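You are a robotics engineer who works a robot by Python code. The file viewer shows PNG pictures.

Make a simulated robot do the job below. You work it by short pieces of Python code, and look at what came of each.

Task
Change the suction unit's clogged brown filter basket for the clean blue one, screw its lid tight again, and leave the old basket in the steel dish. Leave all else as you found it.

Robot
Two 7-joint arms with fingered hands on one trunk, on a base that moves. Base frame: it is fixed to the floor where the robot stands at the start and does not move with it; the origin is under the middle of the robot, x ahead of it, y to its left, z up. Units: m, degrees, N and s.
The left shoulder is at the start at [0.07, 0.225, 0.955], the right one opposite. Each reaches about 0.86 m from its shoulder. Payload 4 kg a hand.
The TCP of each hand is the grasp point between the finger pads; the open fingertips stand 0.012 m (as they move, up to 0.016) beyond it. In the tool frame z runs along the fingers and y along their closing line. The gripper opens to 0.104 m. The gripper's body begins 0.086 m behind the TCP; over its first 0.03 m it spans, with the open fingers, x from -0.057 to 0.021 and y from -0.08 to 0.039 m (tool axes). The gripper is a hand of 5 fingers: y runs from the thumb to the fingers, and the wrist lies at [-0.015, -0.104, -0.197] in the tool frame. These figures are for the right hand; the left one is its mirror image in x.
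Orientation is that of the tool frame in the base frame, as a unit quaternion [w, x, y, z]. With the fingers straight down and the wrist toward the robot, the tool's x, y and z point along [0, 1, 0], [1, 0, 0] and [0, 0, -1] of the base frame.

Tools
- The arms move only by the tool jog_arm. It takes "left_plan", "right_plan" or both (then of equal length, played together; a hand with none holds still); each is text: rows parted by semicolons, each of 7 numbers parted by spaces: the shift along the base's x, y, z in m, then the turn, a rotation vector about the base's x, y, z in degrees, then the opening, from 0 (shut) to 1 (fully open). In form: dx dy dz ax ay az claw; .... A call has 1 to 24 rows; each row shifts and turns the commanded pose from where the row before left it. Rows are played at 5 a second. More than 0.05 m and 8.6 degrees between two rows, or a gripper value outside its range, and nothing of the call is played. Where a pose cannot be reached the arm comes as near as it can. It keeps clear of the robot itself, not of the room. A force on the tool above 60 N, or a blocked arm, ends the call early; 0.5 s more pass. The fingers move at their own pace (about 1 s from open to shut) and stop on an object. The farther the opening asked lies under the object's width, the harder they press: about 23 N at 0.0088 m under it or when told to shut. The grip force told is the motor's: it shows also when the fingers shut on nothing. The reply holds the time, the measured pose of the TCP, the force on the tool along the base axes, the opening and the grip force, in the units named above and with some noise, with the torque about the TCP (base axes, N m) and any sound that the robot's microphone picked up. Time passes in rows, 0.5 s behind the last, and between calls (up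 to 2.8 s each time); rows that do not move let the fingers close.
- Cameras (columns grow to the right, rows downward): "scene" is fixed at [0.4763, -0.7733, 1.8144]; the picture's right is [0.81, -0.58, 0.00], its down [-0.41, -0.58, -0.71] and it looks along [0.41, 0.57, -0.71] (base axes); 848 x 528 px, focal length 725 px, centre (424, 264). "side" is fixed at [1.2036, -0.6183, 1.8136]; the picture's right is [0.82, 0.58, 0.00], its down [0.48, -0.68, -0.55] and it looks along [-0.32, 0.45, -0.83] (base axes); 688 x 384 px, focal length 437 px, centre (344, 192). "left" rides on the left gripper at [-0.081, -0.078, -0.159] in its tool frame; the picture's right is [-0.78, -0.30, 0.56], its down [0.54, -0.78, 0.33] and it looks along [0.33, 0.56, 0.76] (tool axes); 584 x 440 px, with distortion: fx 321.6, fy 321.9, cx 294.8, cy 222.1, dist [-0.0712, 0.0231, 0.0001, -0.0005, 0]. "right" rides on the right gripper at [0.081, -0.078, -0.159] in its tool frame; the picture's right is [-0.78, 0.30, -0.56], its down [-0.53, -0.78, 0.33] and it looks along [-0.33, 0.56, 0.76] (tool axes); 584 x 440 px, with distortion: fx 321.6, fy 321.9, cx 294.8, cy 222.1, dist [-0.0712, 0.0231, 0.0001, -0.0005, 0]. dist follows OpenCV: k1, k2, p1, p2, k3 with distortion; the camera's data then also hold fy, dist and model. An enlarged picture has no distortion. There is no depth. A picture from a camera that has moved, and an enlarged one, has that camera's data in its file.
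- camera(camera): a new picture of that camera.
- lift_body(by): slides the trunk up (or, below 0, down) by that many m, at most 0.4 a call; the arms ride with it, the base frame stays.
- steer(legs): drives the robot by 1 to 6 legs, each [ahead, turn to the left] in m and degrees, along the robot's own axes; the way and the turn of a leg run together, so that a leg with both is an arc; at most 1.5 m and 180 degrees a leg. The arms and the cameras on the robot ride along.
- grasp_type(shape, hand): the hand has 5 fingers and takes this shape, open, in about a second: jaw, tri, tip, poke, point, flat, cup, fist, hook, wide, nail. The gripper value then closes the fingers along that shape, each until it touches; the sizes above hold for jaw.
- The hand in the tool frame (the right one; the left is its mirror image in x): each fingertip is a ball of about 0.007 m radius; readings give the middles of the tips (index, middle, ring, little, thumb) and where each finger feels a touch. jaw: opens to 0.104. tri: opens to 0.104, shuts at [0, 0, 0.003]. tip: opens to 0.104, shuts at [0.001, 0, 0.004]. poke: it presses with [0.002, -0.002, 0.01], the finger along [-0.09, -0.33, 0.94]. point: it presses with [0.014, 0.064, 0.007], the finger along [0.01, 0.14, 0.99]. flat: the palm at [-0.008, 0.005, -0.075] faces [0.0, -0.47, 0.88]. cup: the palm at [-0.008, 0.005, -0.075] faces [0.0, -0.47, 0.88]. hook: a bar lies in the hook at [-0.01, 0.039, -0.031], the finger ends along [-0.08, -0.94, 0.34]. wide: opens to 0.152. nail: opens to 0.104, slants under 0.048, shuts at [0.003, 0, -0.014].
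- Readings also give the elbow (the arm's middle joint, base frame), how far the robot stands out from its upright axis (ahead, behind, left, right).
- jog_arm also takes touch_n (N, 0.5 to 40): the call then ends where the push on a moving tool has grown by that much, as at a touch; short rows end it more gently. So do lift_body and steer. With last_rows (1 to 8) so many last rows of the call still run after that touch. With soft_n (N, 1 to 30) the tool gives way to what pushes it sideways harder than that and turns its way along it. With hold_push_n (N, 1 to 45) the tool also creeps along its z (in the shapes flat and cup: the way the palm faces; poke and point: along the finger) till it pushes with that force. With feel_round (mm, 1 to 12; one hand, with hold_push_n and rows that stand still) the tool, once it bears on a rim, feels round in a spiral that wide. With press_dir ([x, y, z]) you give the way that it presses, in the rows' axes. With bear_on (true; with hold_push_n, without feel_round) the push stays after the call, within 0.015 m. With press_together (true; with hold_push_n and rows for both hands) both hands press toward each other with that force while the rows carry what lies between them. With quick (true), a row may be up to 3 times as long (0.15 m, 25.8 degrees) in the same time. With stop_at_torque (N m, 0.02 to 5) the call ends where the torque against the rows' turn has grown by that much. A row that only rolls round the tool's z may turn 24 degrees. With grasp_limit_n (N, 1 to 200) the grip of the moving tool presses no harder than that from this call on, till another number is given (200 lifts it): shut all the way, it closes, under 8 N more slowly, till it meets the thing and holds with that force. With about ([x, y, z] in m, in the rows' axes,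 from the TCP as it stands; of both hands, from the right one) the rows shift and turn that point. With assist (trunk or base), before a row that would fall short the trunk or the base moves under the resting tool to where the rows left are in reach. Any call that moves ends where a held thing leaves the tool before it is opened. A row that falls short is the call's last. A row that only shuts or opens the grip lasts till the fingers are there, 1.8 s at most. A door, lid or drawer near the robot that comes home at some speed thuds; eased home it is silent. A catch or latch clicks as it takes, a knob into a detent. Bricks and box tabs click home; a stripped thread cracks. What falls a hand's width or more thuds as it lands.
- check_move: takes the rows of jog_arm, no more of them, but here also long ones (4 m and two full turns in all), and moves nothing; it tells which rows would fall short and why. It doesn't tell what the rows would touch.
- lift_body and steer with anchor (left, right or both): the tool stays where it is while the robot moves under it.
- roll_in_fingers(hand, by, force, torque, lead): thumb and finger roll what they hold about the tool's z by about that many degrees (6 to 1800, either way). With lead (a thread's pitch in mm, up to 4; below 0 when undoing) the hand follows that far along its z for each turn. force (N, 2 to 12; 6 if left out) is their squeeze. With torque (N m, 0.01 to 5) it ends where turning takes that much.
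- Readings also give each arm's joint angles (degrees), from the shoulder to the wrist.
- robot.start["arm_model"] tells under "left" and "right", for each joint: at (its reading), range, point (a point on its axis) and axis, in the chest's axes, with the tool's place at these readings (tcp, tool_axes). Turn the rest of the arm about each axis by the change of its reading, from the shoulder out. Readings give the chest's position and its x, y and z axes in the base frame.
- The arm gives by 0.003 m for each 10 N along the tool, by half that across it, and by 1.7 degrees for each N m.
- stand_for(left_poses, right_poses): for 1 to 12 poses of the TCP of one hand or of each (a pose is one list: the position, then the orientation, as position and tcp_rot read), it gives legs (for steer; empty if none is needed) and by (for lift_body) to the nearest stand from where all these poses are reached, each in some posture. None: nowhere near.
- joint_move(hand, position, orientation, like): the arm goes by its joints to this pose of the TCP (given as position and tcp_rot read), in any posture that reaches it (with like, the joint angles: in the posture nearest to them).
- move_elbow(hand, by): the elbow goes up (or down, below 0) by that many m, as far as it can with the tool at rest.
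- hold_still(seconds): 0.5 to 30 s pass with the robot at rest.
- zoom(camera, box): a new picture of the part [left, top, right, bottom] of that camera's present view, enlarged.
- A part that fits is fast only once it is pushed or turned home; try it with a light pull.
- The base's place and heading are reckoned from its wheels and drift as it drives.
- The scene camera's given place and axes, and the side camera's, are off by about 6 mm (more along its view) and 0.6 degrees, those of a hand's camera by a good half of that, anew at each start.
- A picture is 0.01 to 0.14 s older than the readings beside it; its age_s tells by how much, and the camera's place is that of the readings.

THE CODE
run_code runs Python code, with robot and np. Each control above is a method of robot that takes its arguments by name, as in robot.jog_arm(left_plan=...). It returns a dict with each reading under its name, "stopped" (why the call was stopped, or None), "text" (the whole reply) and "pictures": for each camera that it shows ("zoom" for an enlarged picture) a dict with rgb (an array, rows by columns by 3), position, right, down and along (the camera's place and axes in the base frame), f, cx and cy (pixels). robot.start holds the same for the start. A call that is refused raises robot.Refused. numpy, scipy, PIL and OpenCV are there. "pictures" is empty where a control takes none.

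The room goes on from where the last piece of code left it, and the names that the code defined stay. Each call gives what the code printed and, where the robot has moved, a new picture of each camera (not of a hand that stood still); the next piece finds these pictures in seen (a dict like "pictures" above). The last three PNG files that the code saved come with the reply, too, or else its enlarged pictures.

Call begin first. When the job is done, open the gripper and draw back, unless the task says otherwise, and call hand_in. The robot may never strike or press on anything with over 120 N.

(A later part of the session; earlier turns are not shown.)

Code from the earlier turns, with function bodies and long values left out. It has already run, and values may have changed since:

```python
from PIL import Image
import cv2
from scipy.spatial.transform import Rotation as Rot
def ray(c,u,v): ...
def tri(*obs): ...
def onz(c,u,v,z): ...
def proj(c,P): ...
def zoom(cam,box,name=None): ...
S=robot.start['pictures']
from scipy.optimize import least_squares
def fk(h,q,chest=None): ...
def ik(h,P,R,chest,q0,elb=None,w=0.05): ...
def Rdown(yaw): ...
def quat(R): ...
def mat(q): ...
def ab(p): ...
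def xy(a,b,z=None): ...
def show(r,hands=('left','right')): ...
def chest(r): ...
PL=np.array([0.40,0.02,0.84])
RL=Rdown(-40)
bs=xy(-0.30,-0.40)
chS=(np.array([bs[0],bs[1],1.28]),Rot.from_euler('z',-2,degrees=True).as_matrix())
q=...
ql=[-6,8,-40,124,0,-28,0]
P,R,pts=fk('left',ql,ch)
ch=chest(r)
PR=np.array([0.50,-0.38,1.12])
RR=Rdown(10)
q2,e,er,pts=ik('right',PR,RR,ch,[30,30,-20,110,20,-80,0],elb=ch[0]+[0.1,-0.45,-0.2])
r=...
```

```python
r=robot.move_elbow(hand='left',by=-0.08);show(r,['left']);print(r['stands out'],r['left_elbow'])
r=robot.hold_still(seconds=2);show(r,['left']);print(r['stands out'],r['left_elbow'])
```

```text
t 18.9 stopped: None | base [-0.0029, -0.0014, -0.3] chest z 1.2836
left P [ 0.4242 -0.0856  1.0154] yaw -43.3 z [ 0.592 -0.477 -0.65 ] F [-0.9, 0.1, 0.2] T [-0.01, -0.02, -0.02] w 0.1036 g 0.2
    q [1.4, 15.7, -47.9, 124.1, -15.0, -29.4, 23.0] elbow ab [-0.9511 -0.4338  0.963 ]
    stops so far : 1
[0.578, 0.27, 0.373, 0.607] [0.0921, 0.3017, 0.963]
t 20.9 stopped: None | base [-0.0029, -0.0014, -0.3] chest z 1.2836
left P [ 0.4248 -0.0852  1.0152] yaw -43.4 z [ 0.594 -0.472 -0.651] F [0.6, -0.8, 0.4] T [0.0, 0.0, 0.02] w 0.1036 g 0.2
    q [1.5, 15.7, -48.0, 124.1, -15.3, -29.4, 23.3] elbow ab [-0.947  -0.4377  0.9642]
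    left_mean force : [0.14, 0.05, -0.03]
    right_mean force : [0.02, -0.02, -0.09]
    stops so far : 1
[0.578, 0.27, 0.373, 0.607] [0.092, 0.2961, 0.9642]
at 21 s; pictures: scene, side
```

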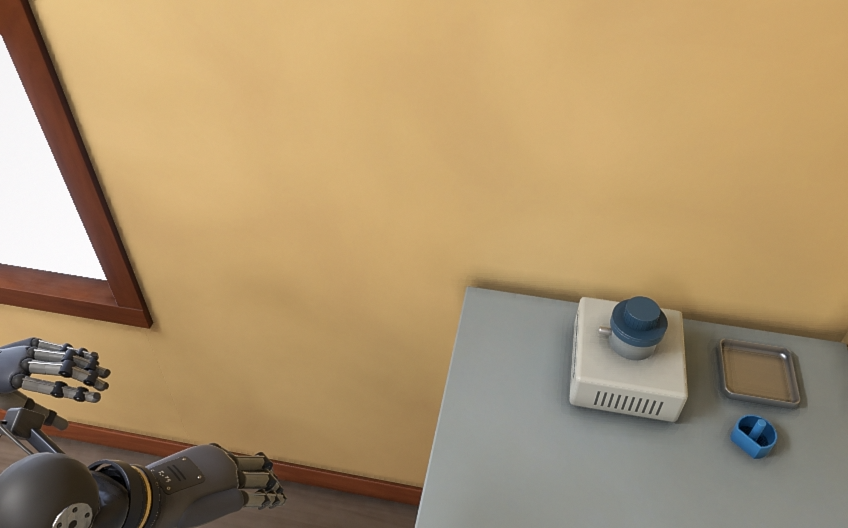

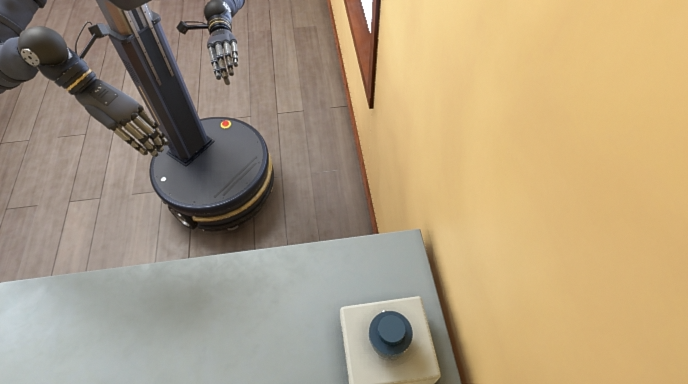

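```python
print('window corner',ab(tri((S['scene'],151,327),(S['side'],372,107))[0]))
bs=xy(-0.295,-0.42);d=bs-np.array([-0.003,-0.001]);hd=np.degrees(np.arctan2(d[1],d[0]));print(bs,hd,np.linalg.norm(d))
r=robot.steer(legs=[[0,float(hd+0.3)],[0.40,0]]);show(r)
print(ab(r['robot x, y, heading'][:2]))
```

```text
window corner [-0.7115  0.0237  0.5653]
[ 0.5496 -0.1687] -16.879544930036147 0.5775231835932081
t 24.8 stopped: None | base [0.3836, -0.1137, -17.0] chest z 1.2836
left P [ 0.767  -0.3215  1.0134] yaw -60.2 z [ 0.429 -0.625 -0.652] F [0.1, 0.5, 0.9] T [-0.02, -0.02, -0.06] w 0.1036 g 0.1
    q [1.5, 15.7, -48.0, 124.0, -15.3, -29.4, 23.3] elbow ab [-0.5192 -0.1997  0.9634]
right P [ 0.7515 -0.6246  1.1187] yaw -6.9 z [ 0.     0.003 -1.   ] F [0.7, -0.3, 0.0] T [0.02, 0.05, -0.01] w 0.1036 g 0.1
    q [27.6, 68.0, -8.2, 114.4, 68.3, -81.3, 17.0] elbow ab [-0.057  -0.8928  1.1799]
    stops so far : 1
[-0.4485 -0.5039]
at 25 s; pictures: scene, right, left, side
```

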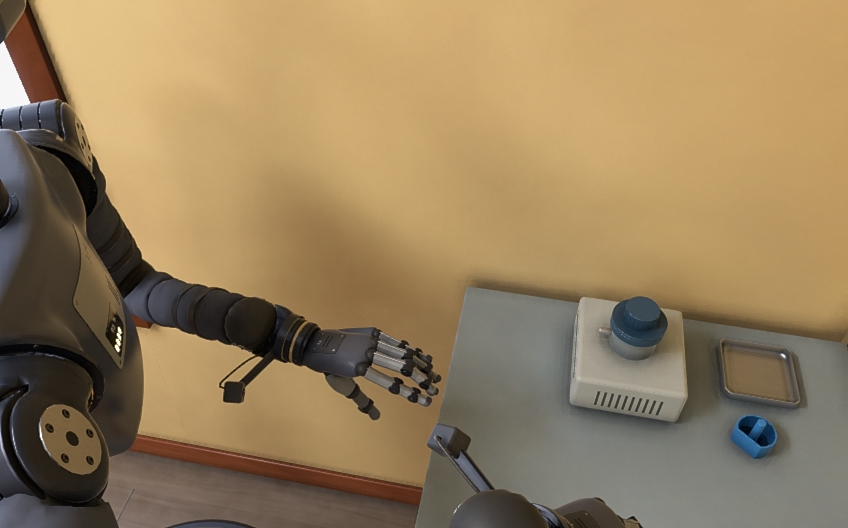

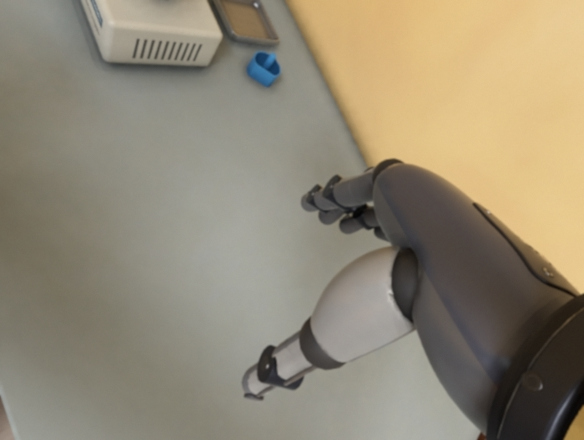

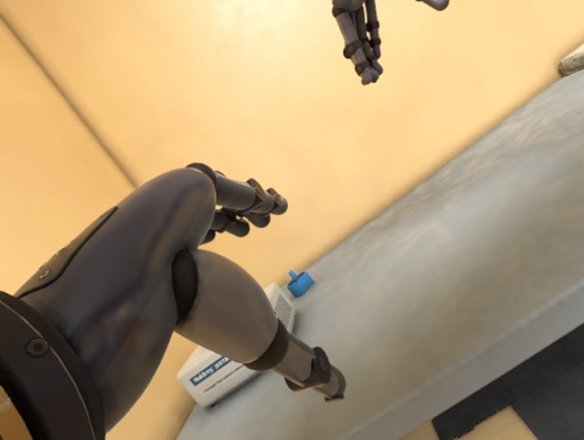

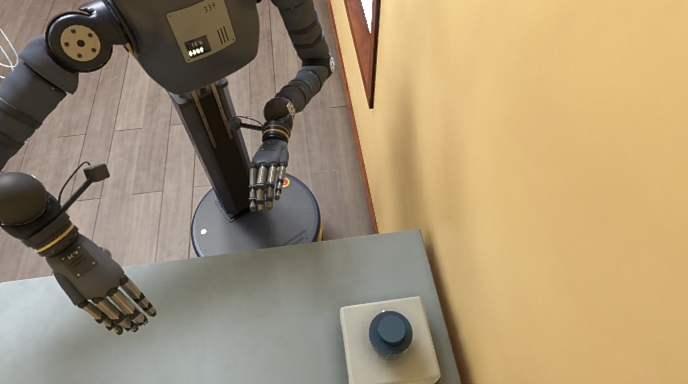

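```python
r=robot.steer(legs=[[0.175,0],[0,13]]);show(r)
print(ab(r['robot x, y, heading'][:2]),ab(r['left_position']),ab(r['right_position']))
```

```text
t 27.5 stopped: None | base [0.551, -0.1643, -3.5] chest z 1.2852
left P [ 0.9713 -0.2802  1.0152] yaw -47.1 z [ 0.559 -0.513 -0.651] F [0.2, 0.6, -0.2] T [0.03, 0.01, 0.0] w 0.1036 g 0.0
    q [1.5, 15.7, -48.0, 124.0, -15.3, -29.4, 23.2] elbow ab [-0.4325 -0.134   0.9607]
right P [ 1.026  -0.578   1.1208] yaw 6.2 z [ 0.    -0.003 -1.   ] F [0.3, 0.4, -0.3] T [0.0, -0.01, -0.02] w 0.1036 g 0.0
    q [27.6, 68.0, -8.2, 114.4, 68.3, -81.3, 17.0] elbow ab [ 0.1726 -0.7024  1.182 ]
    stops so far : 1
[-0.2973 -0.416 ] [ 0.0741 -0.1877  1.0152] [ 0.3292 -0.3508  1.1208]
at 27 s; pictures: scene, right, left, side
```

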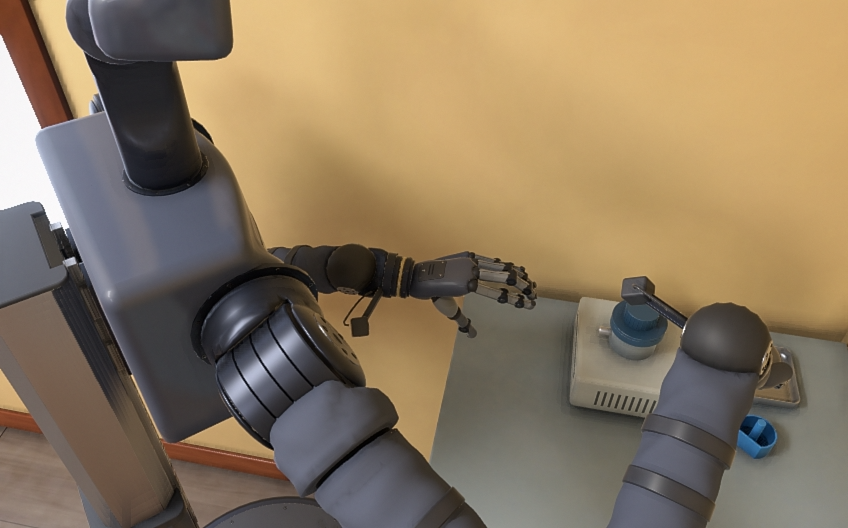

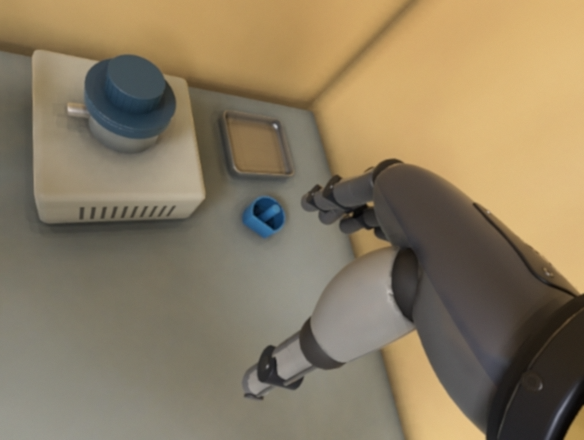

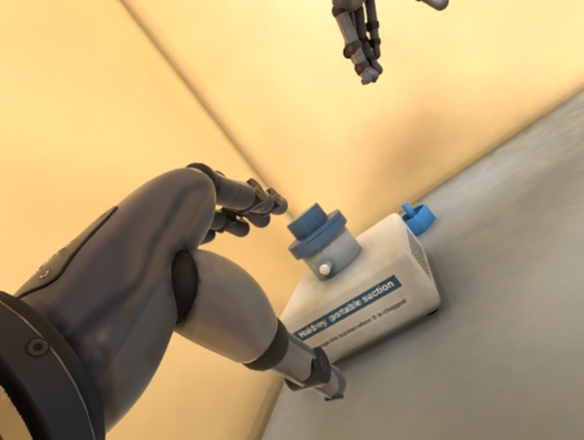

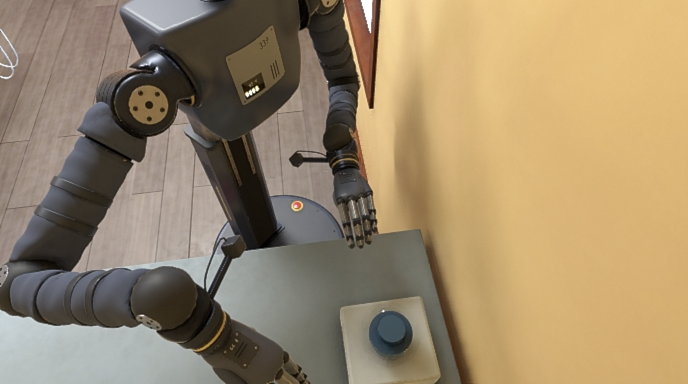

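```python
last=r
OPEN={'left':1.0,'right':1.0}
def pose(h='right',r=None):
    r=r or last;return np.array(r[h+'_position']),mat(r[h+'_tcp_rot'])
def fmt(rows): return '; '.join(' '.join('%.5f'%x for x in row) for row in rows)
def jog(rows,h='right',**kw):
    global last
    r=robot.jog_arm(**{h+'_plan':fmt(rows)},**kw);last=r;OPEN[h]=rows[-1][6];return r
def rows_to(P,R,h='right',op=None,step=0.025,astep=6):
    p,r=pose(h);d=np.array(P)-p;rv=np.degrees(Rot.from_matrix(R@r.T).as_rotvec()) if R is not None else np.zeros(3)
    n=int(max(1,np.ceil(np.linalg.norm(d)/step),np.ceil(np.linalg.norm(rv)/astep)))
    op=OPEN[h] if op is None else op
    return [list(d/n)+list(rv/n)+[op]]*n
def goto(P,R,h='right',op=None,step=0.025,astep=6,**kw):
    rows=rows_to(P,R,h,op,step,astep)
    for i in range(0,len(rows),24):
        r=jog(rows[i:i+24],h,**kw)
        if r['stopped']: print('STOP',r['stopped']);break
    return r
def still(s=0.5):
    global last
    last=robot.hold_still(seconds=s);return last
def look(cam,P,half,name=None):
    c=robot.camera(camera=cam)['pictures'][cam]
    u,v=proj(c,P)[0];H,W=c['rgb'].shape[:2];hw=half*W/H
    u=np.clip(u,hw,W-hw);v=np.clip(v,half,H-half)
    z=zoom(cam,[int(u-hw),int(v-half),int(u+hw),int(v+half)],name)
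    z['tcp']=pose(cam) if cam in('left','right') else None
    return z
K0=np.array([1.143,-0.387,1.01]);B0=np.array([1.198,-0.591,0.905])
views={}
views['k0']=look('right',K0,70,'k0.png');views['b0']=look('right',B0,40,'b0.png');views['kl']=look('left',K0-[0,0,0.02],55,'kl.png')
```

```text
at 27 s; pictures: k0.png, b0.png, kl.png
```

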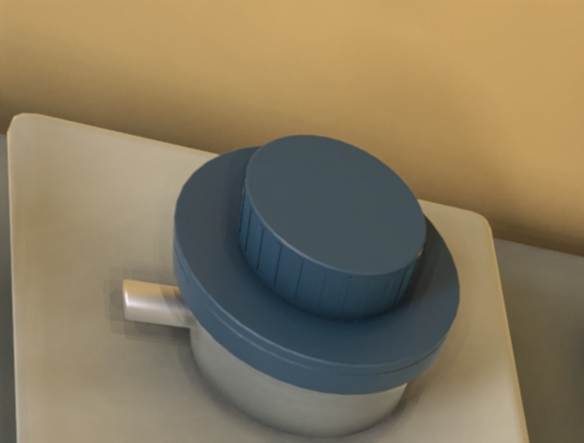

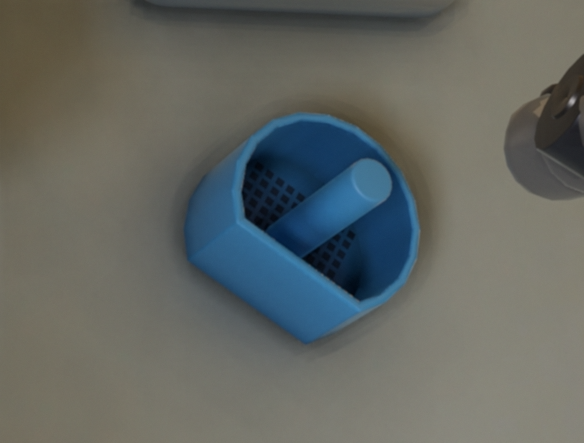

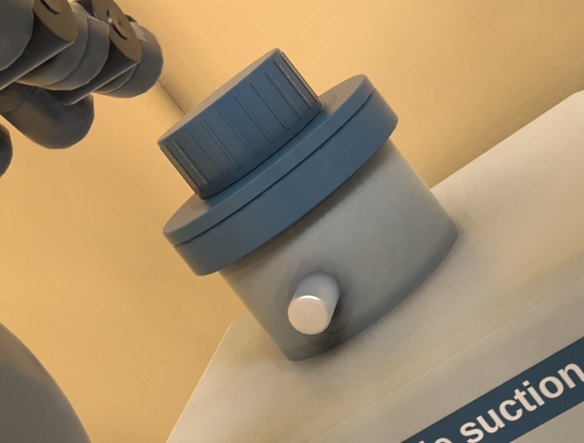

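```python
r=goto([1.19,-0.60,1.06],Rdown(-25));show(r,['right'])
still()
views['k1']=look('right',K0,80,'k1.png');views['b1']=look('right',B0,50,'b1.png')
```

```text
t 29.5 stopped: None | base [0.551, -0.1643, -3.5] chest z 1.2852
right P [ 1.1899 -0.6009  1.0603] yaw -24.8 z [ 0.004  0.005 -1.   ] F [0.1, 0.2, 0.1] T [-0.02, 0.0, 0.01] w 0.1036 g 0.0
    q [52.0, 41.2, -29.4, 81.0, 32.5, -83.6, 34.4] elbow ab [ 0.2056 -0.54    1.1408]
    right joints allow a turn about the tool's z of : [100.0, -90.0]
    stops so far : 1
at 30 s; pictures: scene, right, side, k1.png, b1.png
```

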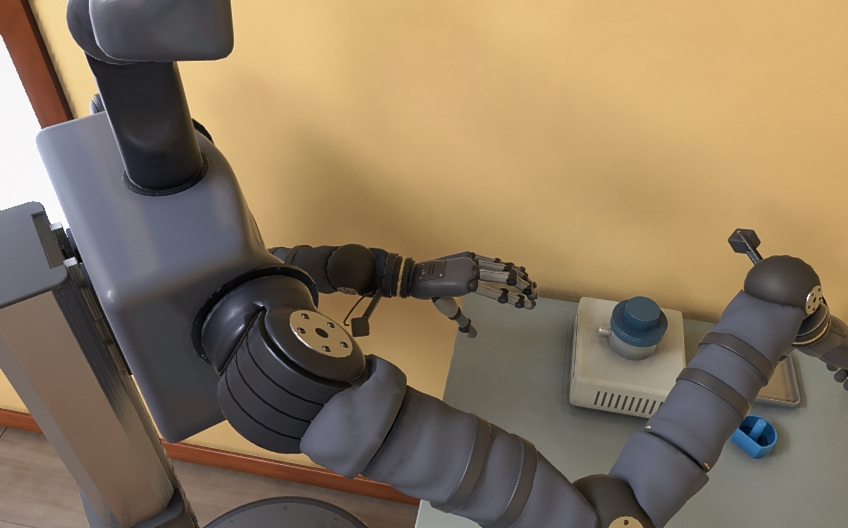

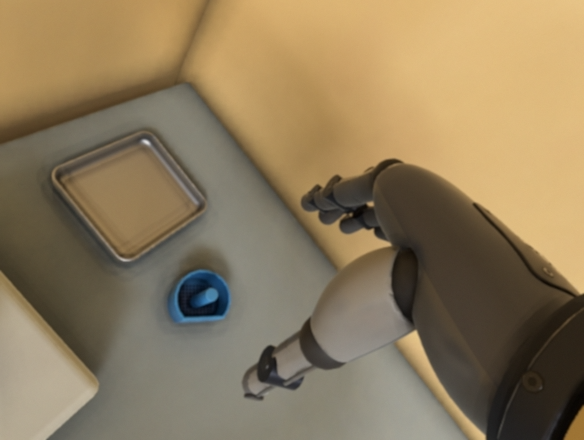

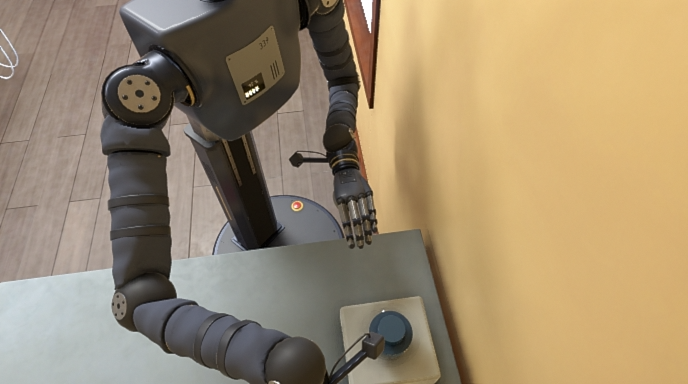

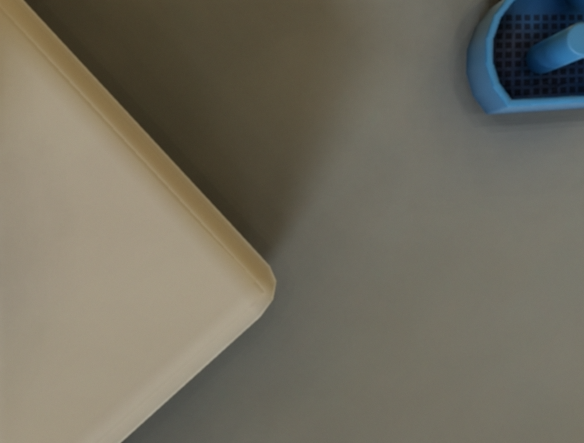

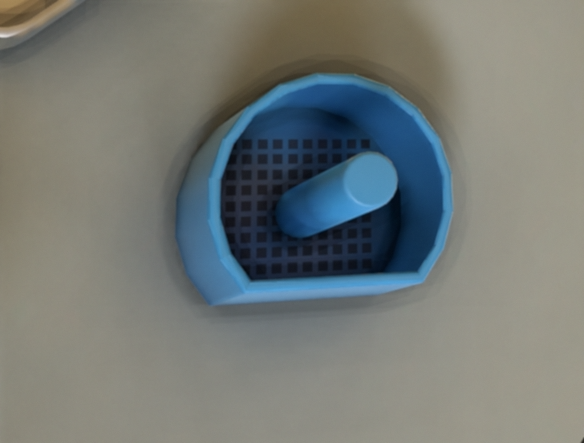

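```python
r=goto([1.20,-0.585,0.99],Rdown(45));show(r,['right'])
still()
views['b2']=look('right',B0,60,'b2.png')
r=goto([1.19,-0.60,1.02],Rdown(-70));show(r,['right'])
still()
views['b3']=look('right',B0,60,'b3.png')
r=goto([1.15,-0.50,1.10],Rdown(-20))
r=goto([1.143,-0.387,1.09],Rdown(0));show(r,['right'])
still()
views['k1']=look('right',K0,85,'k1.png')
```

```text
t 32.7 stopped: None | base [0.551, -0.1643, -3.5] chest z 1.2842
right P [ 1.2004 -0.5854  0.9893] yaw 44.8 z [-0.003  0.003 -1.   ] F [-0.1, 0.6, -0.7] T [-0.02, -0.04, 0.02] w 0.1036 g 0.1
    q [58.6, 35.8, -28.2, 46.2, 73.6, -77.6, -57.1] elbow ab [ 0.2131 -0.5026  1.1561]
    right joints allow a turn about the tool's z of : [160.0, -20.0]
    stops so far : 1
t 37.6 stopped: None | base [0.551, -0.1643, -3.5] chest z 1.2847
right P [ 1.1912 -0.599   1.0195] yaw -69.9 z [-0.002  0.002 -1.   ] F [0.3, 0.8, -0.1] T [-0.01, -0.01, -0.01] w 0.1036 g 0.0
    q [54.7, 28.6, -32.5, 69.7, 7.9, -101.2, 72.8] elbow ab [ 0.1951 -0.4682  1.1293]
    right joints allow a turn about the tool's z of : [50.0, -130.0]
    stops so far : 1
t 41.8 stopped: None | base [0.551, -0.1643, -3.5] chest z 1.2847
right P [ 1.1424 -0.3857  1.0913] yaw -0.3 z [-0.003  0.    -1.   ] F [-0.6, -0.1, -0.4] T [0.0, 0.03, 0.02] w 0.1036 g 0.2
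    q [52.2, 29.5, -35.0, 102.5, 34.8, -96.0, 34.2] elbow ab [ 0.1894 -0.4778  1.1208]
    right joints allow a turn about the tool's z of : [160.0, -140.0]
    stops so far : 1
at 42 s; pictures: scene, right, side, b2.png, b3.png, k1.png
```

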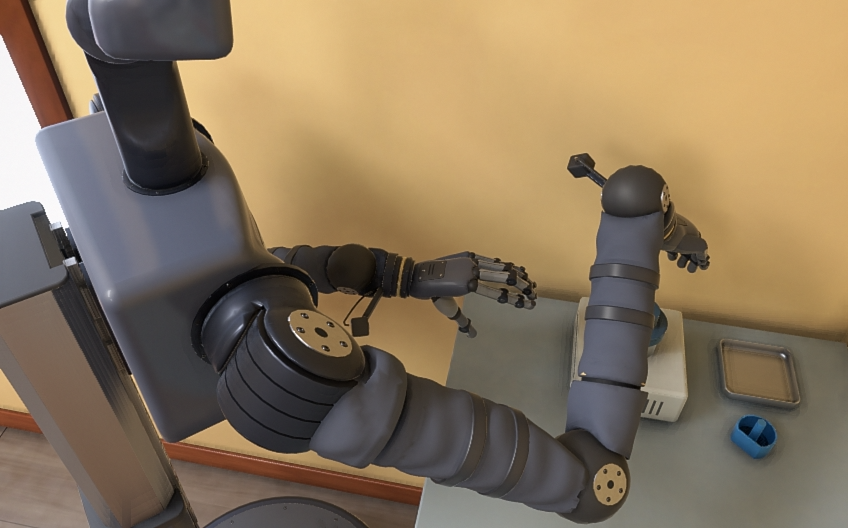

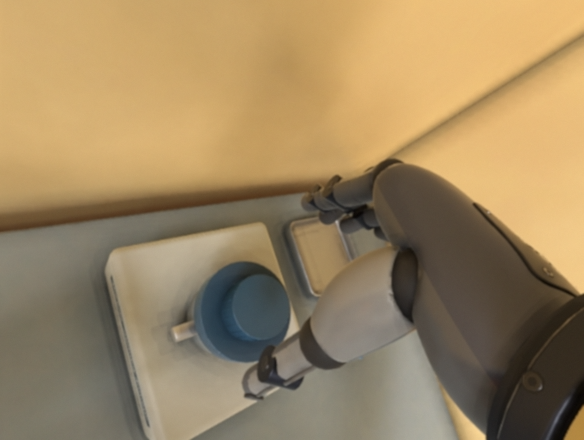

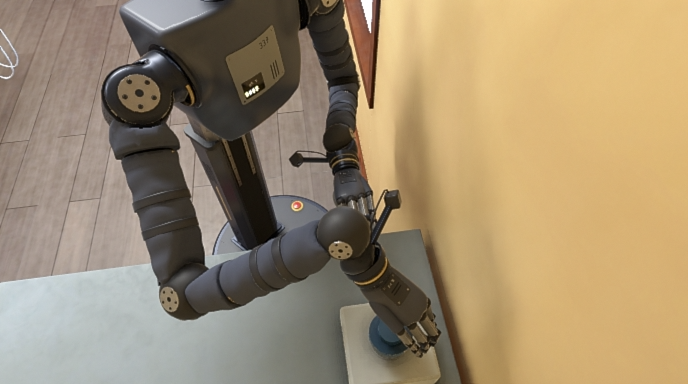

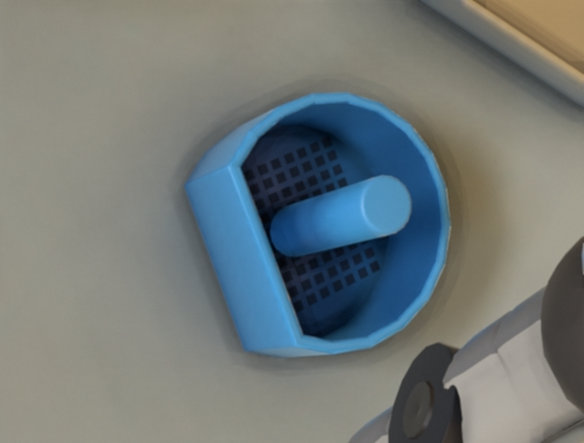

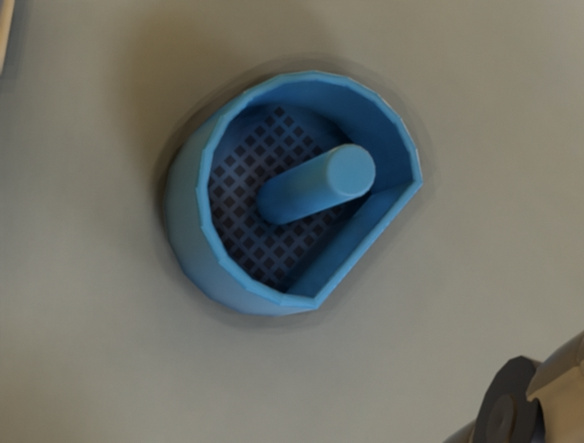

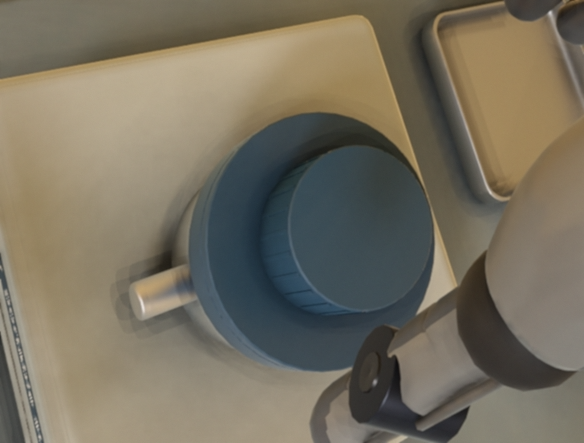

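```python
r=goto([1.143,-0.387,1.07],Rdown(45));show(r,['right'])
still()
views['k2']=look('right',K0,85,'k2.png')
r=goto([1.143,-0.387,1.07],Rdown(90));show(r,['right'])
still()
views['k3']=look('right',K0,85,'k3.png')
```

```text
t 44.2 stopped: None | base [0.551, -0.1643, -3.5] chest z 1.2847
right P [ 1.144  -0.3863  1.0681] yaw 45.1 z [ 0.002  0.004 -1.   ] F [1.0, -0.5, 0.5] T [0.0, -0.01, 0.0] w 0.1036 g 0.1
    q [52.0, 33.2, -32.1, 90.2, 64.9, -83.6, -15.8] elbow ab [ 0.1971 -0.4994  1.1262]
    right joints allow a turn about the tool's z of : [200.0, -100.0]
    stops so far : 1
t 46.8 stopped: None | base [0.551, -0.1643, -3.5] chest z 1.2847
right P [ 1.1433 -0.3875  1.0716] yaw 90.3 z [-0.006 -0.002 -1.   ] F [0.3, -0.4, -0.7] T [-0.02, -0.06, 0.02] w 0.1036 g 0.0
    q [63.1, 26.3, -35.6, 65.1, 83.9, -100.1, -65.5] elbow ab [ 0.2055 -0.4439  1.1617]
    right joints allow a turn about the tool's z of : [250.0, -50.0]
    stops so far : 1
at 47 s; pictures: scene, right, side, k2.png, k3.png
```

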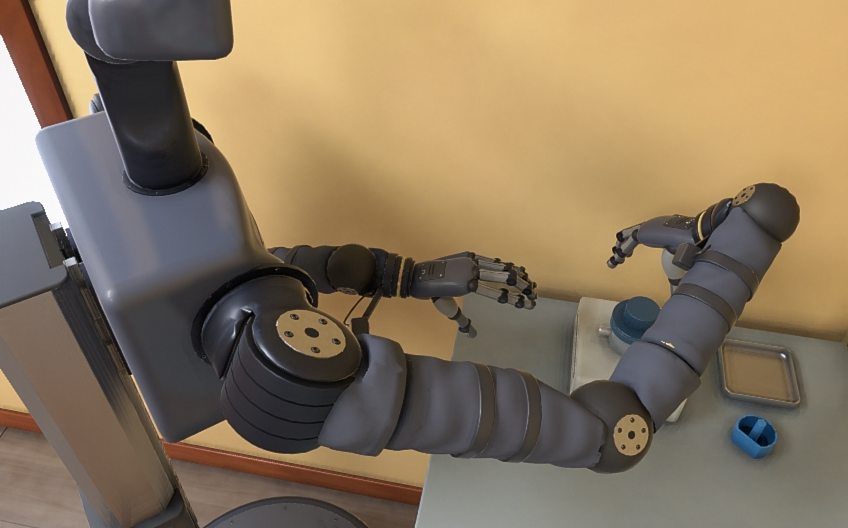

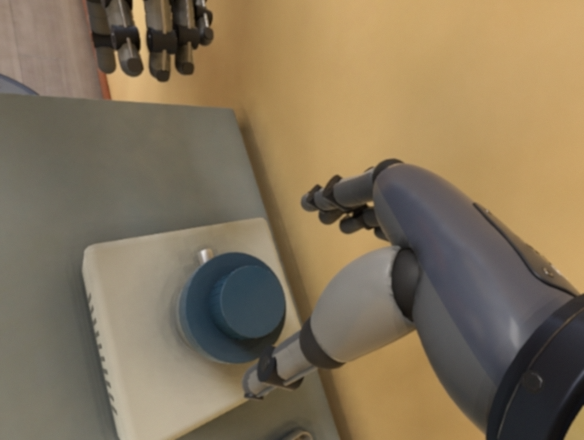

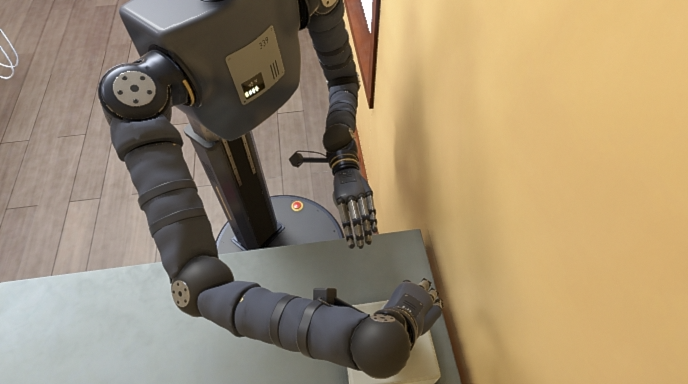

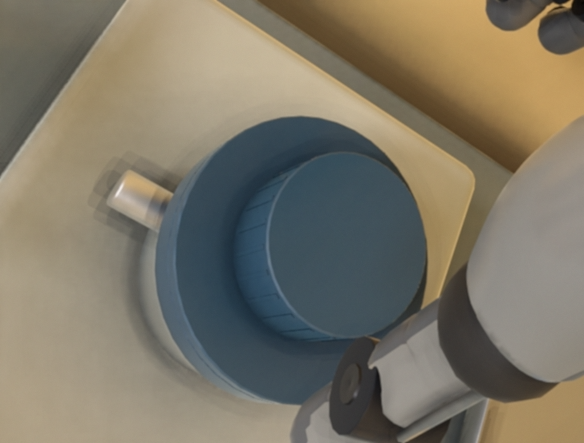

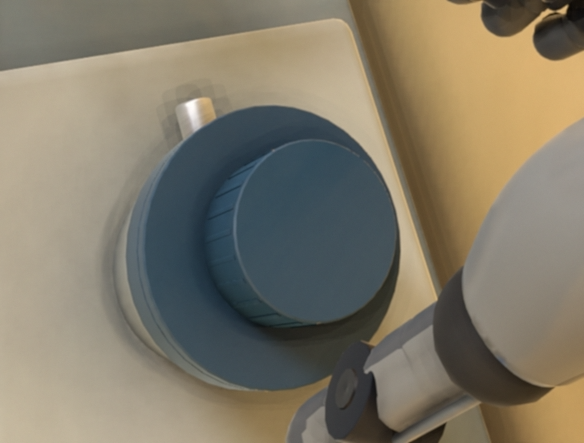

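```python
CAL=np.zeros(6)
def corr(c,x=None):
    x=CAL if x is None else x
    if c.get('tcp') is None: return c
    Rt=c['tcp'][1];dR=Rt@Rot.from_rotvec(x[3:]).as_matrix()@Rt.T
    d=dict(c);d['position']=np.array(c['position'])+Rt@x[:3]
    for k in('right','down','along'): d[k]=dR@np.array(c[k])
    return d
def circ(C,r,n=72,a0=0,a1=360):
    t=np.radians(np.linspace(a0,a1,n));return np.array(C)+r*np.stack([np.cos(t),np.sin(t),0*t],1)
kpts={'k0':[(245,178),(305,135),(426,232),(368,274),(290,246),(381,162)],
'k1':[(289,232),(362,146),(433,226),(362,311)],
'k2':[(267,245),(345,153),(427,250),(350,338)],
'k3':[(234,230),(314,140),(397,230),(320,323)]}
ppts={'stem':{'b0':(372,180),'b1':(371,180),'b2':(386,205),'b3':(351,170)},
'cA':{'b0':(237,221),'b1':(246,291),'b2':(229,166),'b3':(316,308)},
'cB':{'b0':(361,311),'b1':(423,281),'b2':(297,346),'b3':(423,182)},
'noz':{'k0':(125,300),'k1':(136,302),'k2':(118,187),'k3':(194,101)}}
def res(x,prior=True):
    e=[]
    C=x[6:9];rr=x[9]
    for k,pl in kpts.items():
        c=corr(views[k],x[:6])
        for u,v in pl:
            p=onz(c,u,v,C[2]);e.append((np.linalg.norm(p-C)-rr)/0.0005)
    for i,(n,o) in enumerate(ppts.items()):
        P=x[10+3*i:13+3*i]
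        for k,uv in o.items():
            c=corr(views[k],x[:6]);dist=np.linalg.norm(P-c['position'])
            e+=list((proj(c,P)[0]-uv)/c['f']*dist/(0.0006 if n!='noz' else 0.001))
    e+=list(x[:3]/0.003)+list(x[3:6]/np.radians(0.35))
    return np.array(e)
x0=np.r_[np.zeros(6),1.143,-0.387,1.02,0.024,1.198,-0.591,0.93,1.18,-0.57,0.9,1.18,-0.61,0.9,1.1,-0.36,0.97]
s=least_squares(res,x0,x_scale=0.001);x=s.x
print('cal',x[:3],np.degrees(x[3:6]));print('knob',x[6:10]);print(x[10:].reshape(-1,3));print(np.round(s.fun,1))
cov=np.linalg.inv(s.jac.T@s.jac);print(np.sqrt(np.diag(cov)))
```

```text
cal [ 0.0011 -0.0024  0.0004] [-0.1624  0.1991  0.3007]
knob [ 1.14   -0.3975  1.0343  0.0238]
[[ 1.2021 -0.5946  0.9323]
 [ 1.1818 -0.5757  0.9104]
 [ 1.1836 -0.6153  0.9105]
 [ 1.1051 -0.3596  0.9739]]
[ 0.5 -0.1  0.  -0.3 -0.6 -0.4  1.6 -0.  -1.  -0.3 -1.2 -1.7  1.6  1.   0.7  0.5  0.3 -0.4  0.1  0.1 -0.6 -1.  -0.   0.6  0.6  0.6  0.5  0.2 -1.2 -0.7  0.2
  0.7  0.5  0.5  0.1 -0.2 -0.4 -0.9 -0.1  0.7  0.3  0.7 -0.5 -0.5  0.6  0.2 -0.9 -0.6  0.1  1.5  0.4 -0.8  0.1 -0.5  0.6  0.9]
[0.0008 0.0006 0.003  0.0027 0.0023 0.0015 0.0003 0.0003 0.0031 0.0001 0.0004 0.0004 0.0033 0.0004 0.0003 0.0034 0.0004 0.0004 0.0034 0.0006 0.0006 0.0034]
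at 47 s; pictures: none, as the robot has not moved
```

```python
CAL=x[:6].copy();KC=x[6:9].copy();STEM=x[10:13].copy();cA=x[13:16].copy();cB=x[16:19].copy()
def overlay(c,curves,name,scale=2,cal=True):
    im=cv2.resize(np.ascontiguousarray(c['rgb']),None,fx=scale,fy=scale,interpolation=cv2.INTER_CUBIC)
    cc=corr(c) if cal else c
    cols=[(255,0,0),(0,255,0),(255,255,0),(255,0,255),(0,255,255),(255,128,0),(255,255,255)]
    for i,P in enumerate(curves):
        for u,v in proj(cc,P): cv2.circle(im,(int(round((u+.5)*scale)),int(round((v+.5)*scale))),1,cols[i%7],-1)
    Image.fromarray(im).save(name)
def zc_(z,C=None): C=KC if C is None else C;return [C[0],C[1],z]
cur=[circ(KC,0.024),circ(zc_(1.014),0.024),circ(zc_(1.014),0.040),circ(zc_(0.999),0.040),circ(zc_(0.957),0.034)]
overlay(views['k0'],cur,'o1.png');overlay(views['kl'],cur,'o2.png',cal=False)
cur=[circ(STEM,0.006),circ(zc_(0.9105,STEM),0.028),circ(zc_(0.878,STEM),0.028)]
overlay(views['b2'],cur,'o3.png')
print(onz(corr(views['b2']),187,187,0.878),onz(corr(views['b2']),244,350,0.878),cA,cB)
print(tri((corr(views['b2']),187,187),(corr(views['b0']),188,258),(corr(views['b1']),212,305)))
```

```text
[ 1.1836 -0.5756  0.878 ] [ 1.1848 -0.615   0.878 ] [ 1.1818 -0.5757  0.9104] [ 1.1836 -0.6153  0.9105]
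(array([ 1.1812, -0.5756,  0.8837]), [0.0003648181680353976, 0.0008060301002792436, 0.0006476189333516076])
at 47 s; pictures: o1.png, o2.png, o3.png
```

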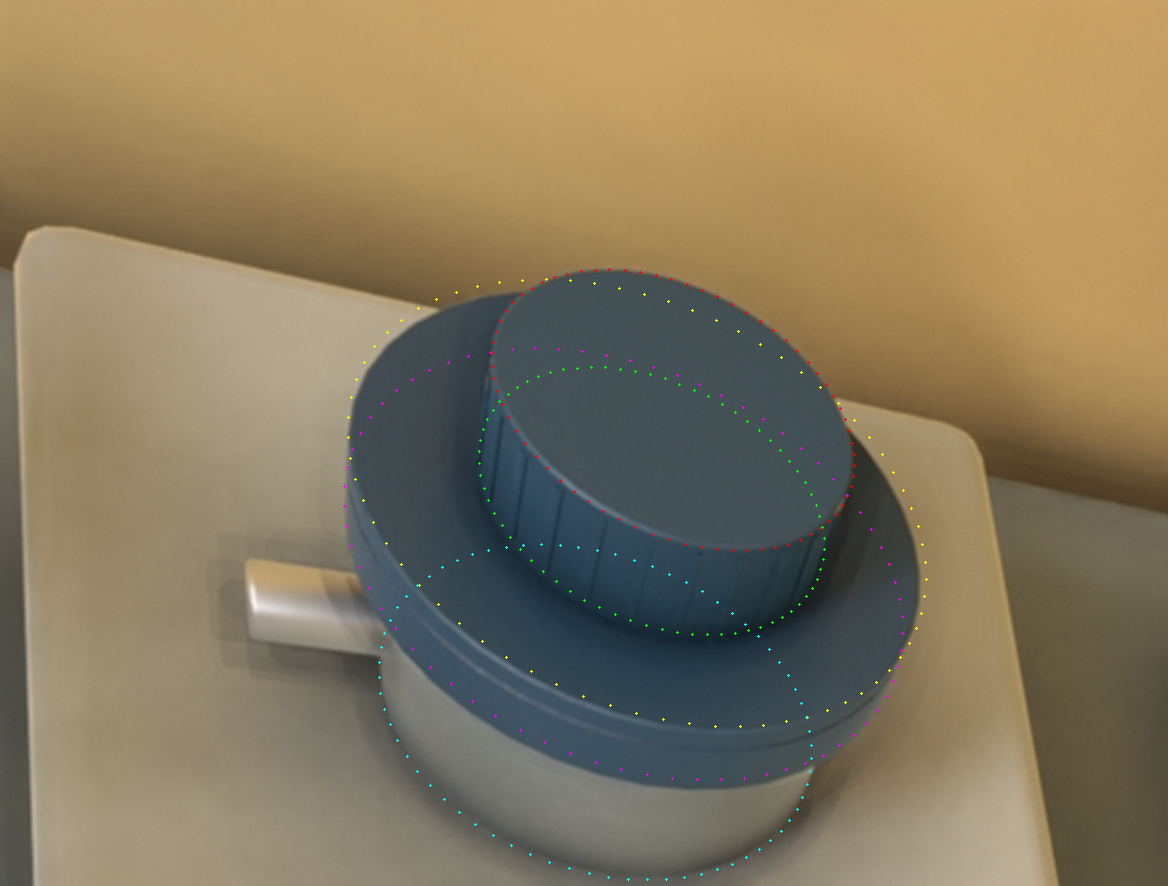

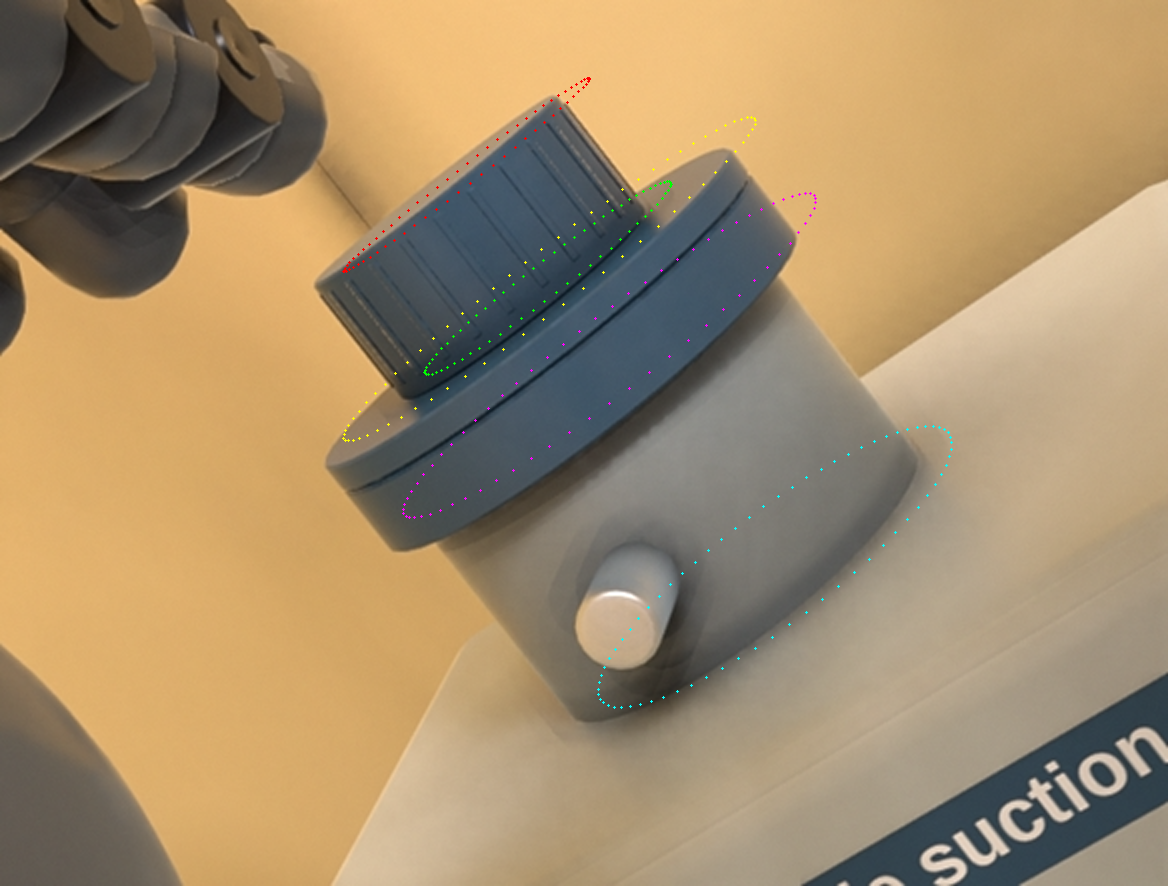

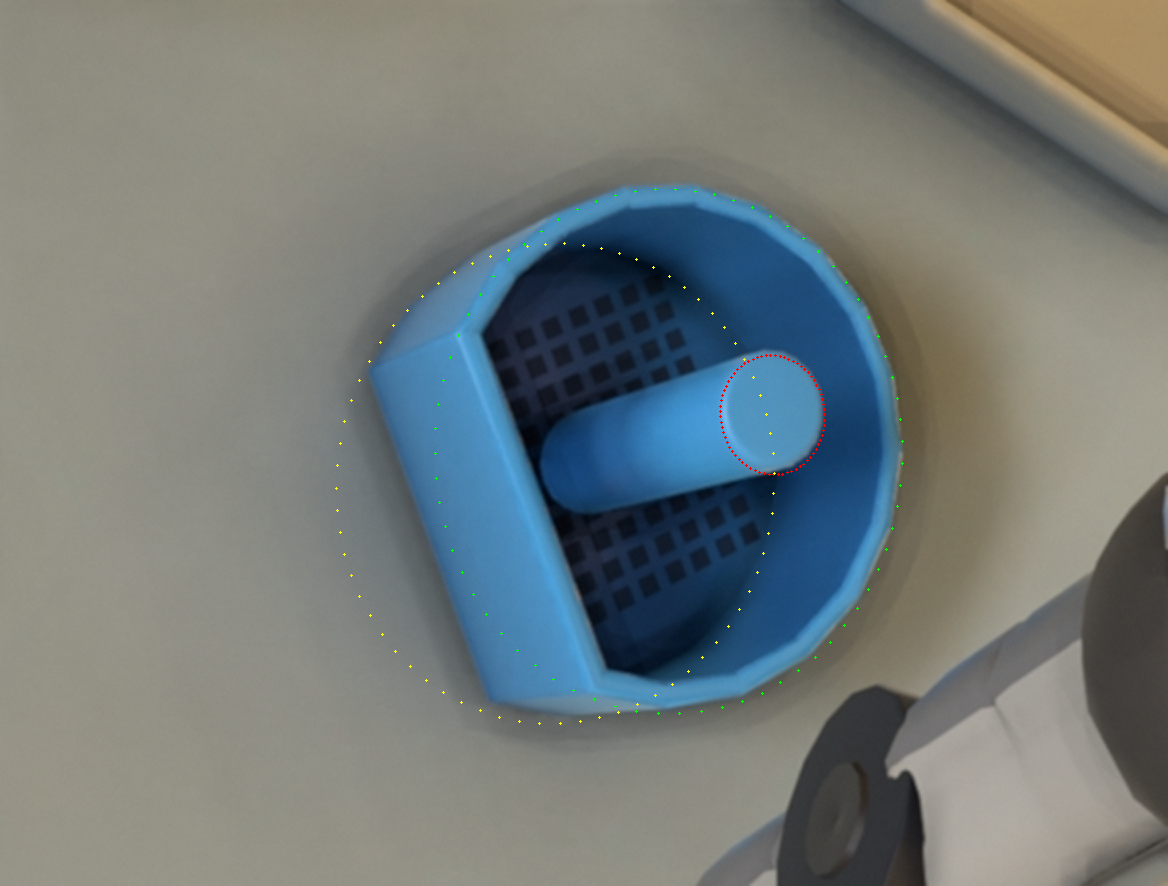

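```python
r=goto([KC[0],KC[1],1.075],Rdown(-10))
last=robot.grasp_type(shape='tri',hand='right');print(last['right_fingertips'])
for op in [0.65,0.46,0.68]:
    r=jog([[0,0,0,0,0,0,op]]*2);print(op,r['right_gripper_width'],r['right_fingertips'])
show(r,['right'])
```

```text
[[0.0082, 0.0583, 0.0031], [-0.0091, 0.0591, 0.0046], [-0.0252, -0.007, -0.0526], [-0.0361, -0.009, -0.0571], [0.0004, -0.0602, 0.0019]]
0.65 0.0674 [[0.0082, 0.0405, 0.0049], [-0.0089, 0.0412, 0.0038], [-0.0245, -0.0072, -0.0555], [-0.0359, -0.0086, -0.0616], [-0.0004, -0.0408, 0.0027]]
0.46 0.0474 [[0.0097, 0.0308, 0.0042], [-0.0086, 0.032, 0.0043], [-0.0245, -0.0072, -0.0555], [-0.0358, -0.0083, -0.0611], [-0.0004, -0.0305, 0.0028]]
0.68 0.0703 [[0.0095, 0.0417, 0.0044], [-0.0087, 0.0425, 0.0033], [-0.0245, -0.0072, -0.0555], [-0.0358, -0.0083, -0.0611], [-0.0003, -0.0448, 0.0026]]
t 55.6 stopped: None | base [0.551, -0.1643, -3.5] chest z 1.2844
right P [ 1.1395 -0.3981  1.0756] yaw -10.3 z [ 0.003  0.003 -1.   ] F [0.6, -0.1, 0.4] T [0.02, 0.01, 0.01] w 0.0703 g 0.1
    q [50.7, 30.2, -36.7, 103.7, 29.5, -98.0, 43.5] elbow ab [ 0.187  -0.4841  1.111 ]
    left_mean force : [0.11, 0.12, -0.09]
    right_mean force : [-0.01, -0.16, 0.21]
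    right joints allow a turn about the tool's z of : [30.0, -160.0]
    stops so far : 1
at 56 s; pictures: scene, right, side
```

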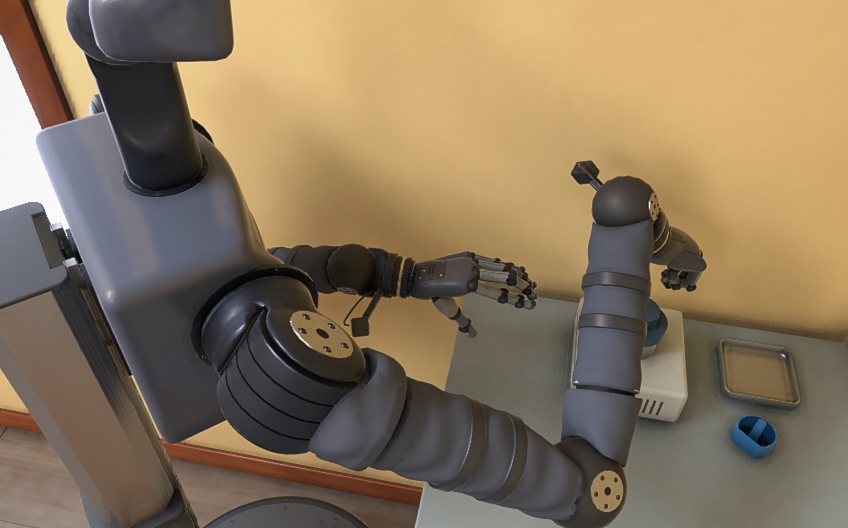

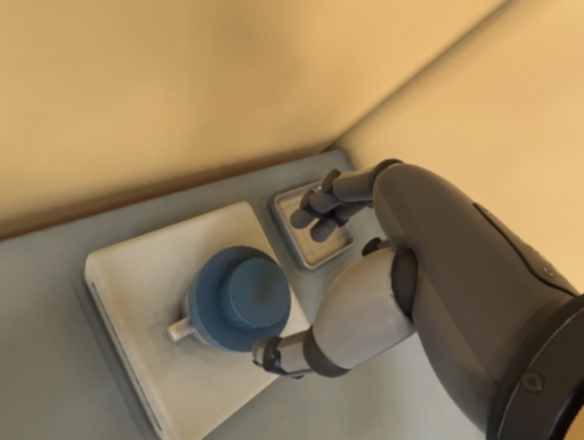

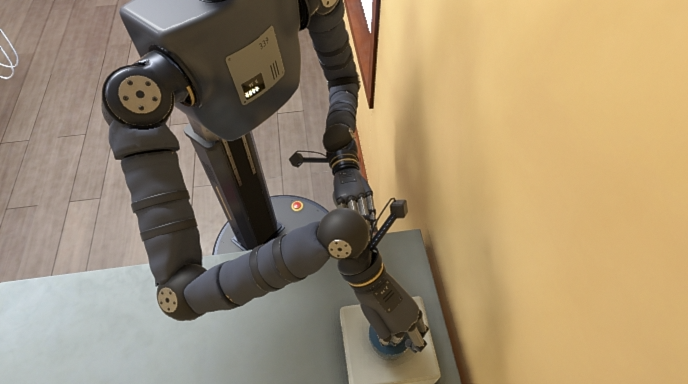

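```python
r=goto([KC[0],KC[1],1.050],Rdown(-10),op=0.60)
r=goto([KC[0],KC[1],1.016],Rdown(-10),step=0.002,touch_n=2.0);show(r,['right']);print(r['right_fingertips'])
z=look('left',zc_(1.02),55,'l.png');z=look('right',zc_(1.02),90,'r.png')
```

```text
STOP stopped in row 16 (right hand): the force on the tool changed by as much as was asked; the commanded pose now lies on the row's line, as far along as the tool got
t 60.1 stopped: stopped in row 16 (right hand): the force on the tool changed by as much as was asked; the commanded pose now lies on the row's line, as far along as the tool got | base [0.551, -0.1643, -3.5] chest z 1.2844
right P [ 1.1403 -0.3987  1.0211] yaw -10.2 z [ 0.004  0.001 -1.   ] F [-1.2, -0.1, 1.0] T [-0.03, -0.07, 0.02] w 0.0628 g 0.0
    q [44.8, 30.7, -38.3, 102.5, 25.9, -91.4, 44.3] elbow ab [ 0.1758 -0.5045  1.0867]
    right_touch : [None, [-0.0121, 0.0388, 0.0124], None, None, None]
    right joints allow a turn about the tool's z of : [40.0, -160.0]
    stops so far : 1
    stopped in row 16 (right hand) : the force on the tool changed by as much as was asked; the commanded pose now lies on the row's line, as far along as the tool got
[[0.0084, 0.0385, 0.0041], [-0.0088, 0.038, 0.0039], [-0.0245, -0.0072, -0.0555], [-0.037, -0.0083, -0.0615], [0.0003, -0.0383, 0.003]]
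at 60 s; pictures: scene, right, side, l.png, r.png
```

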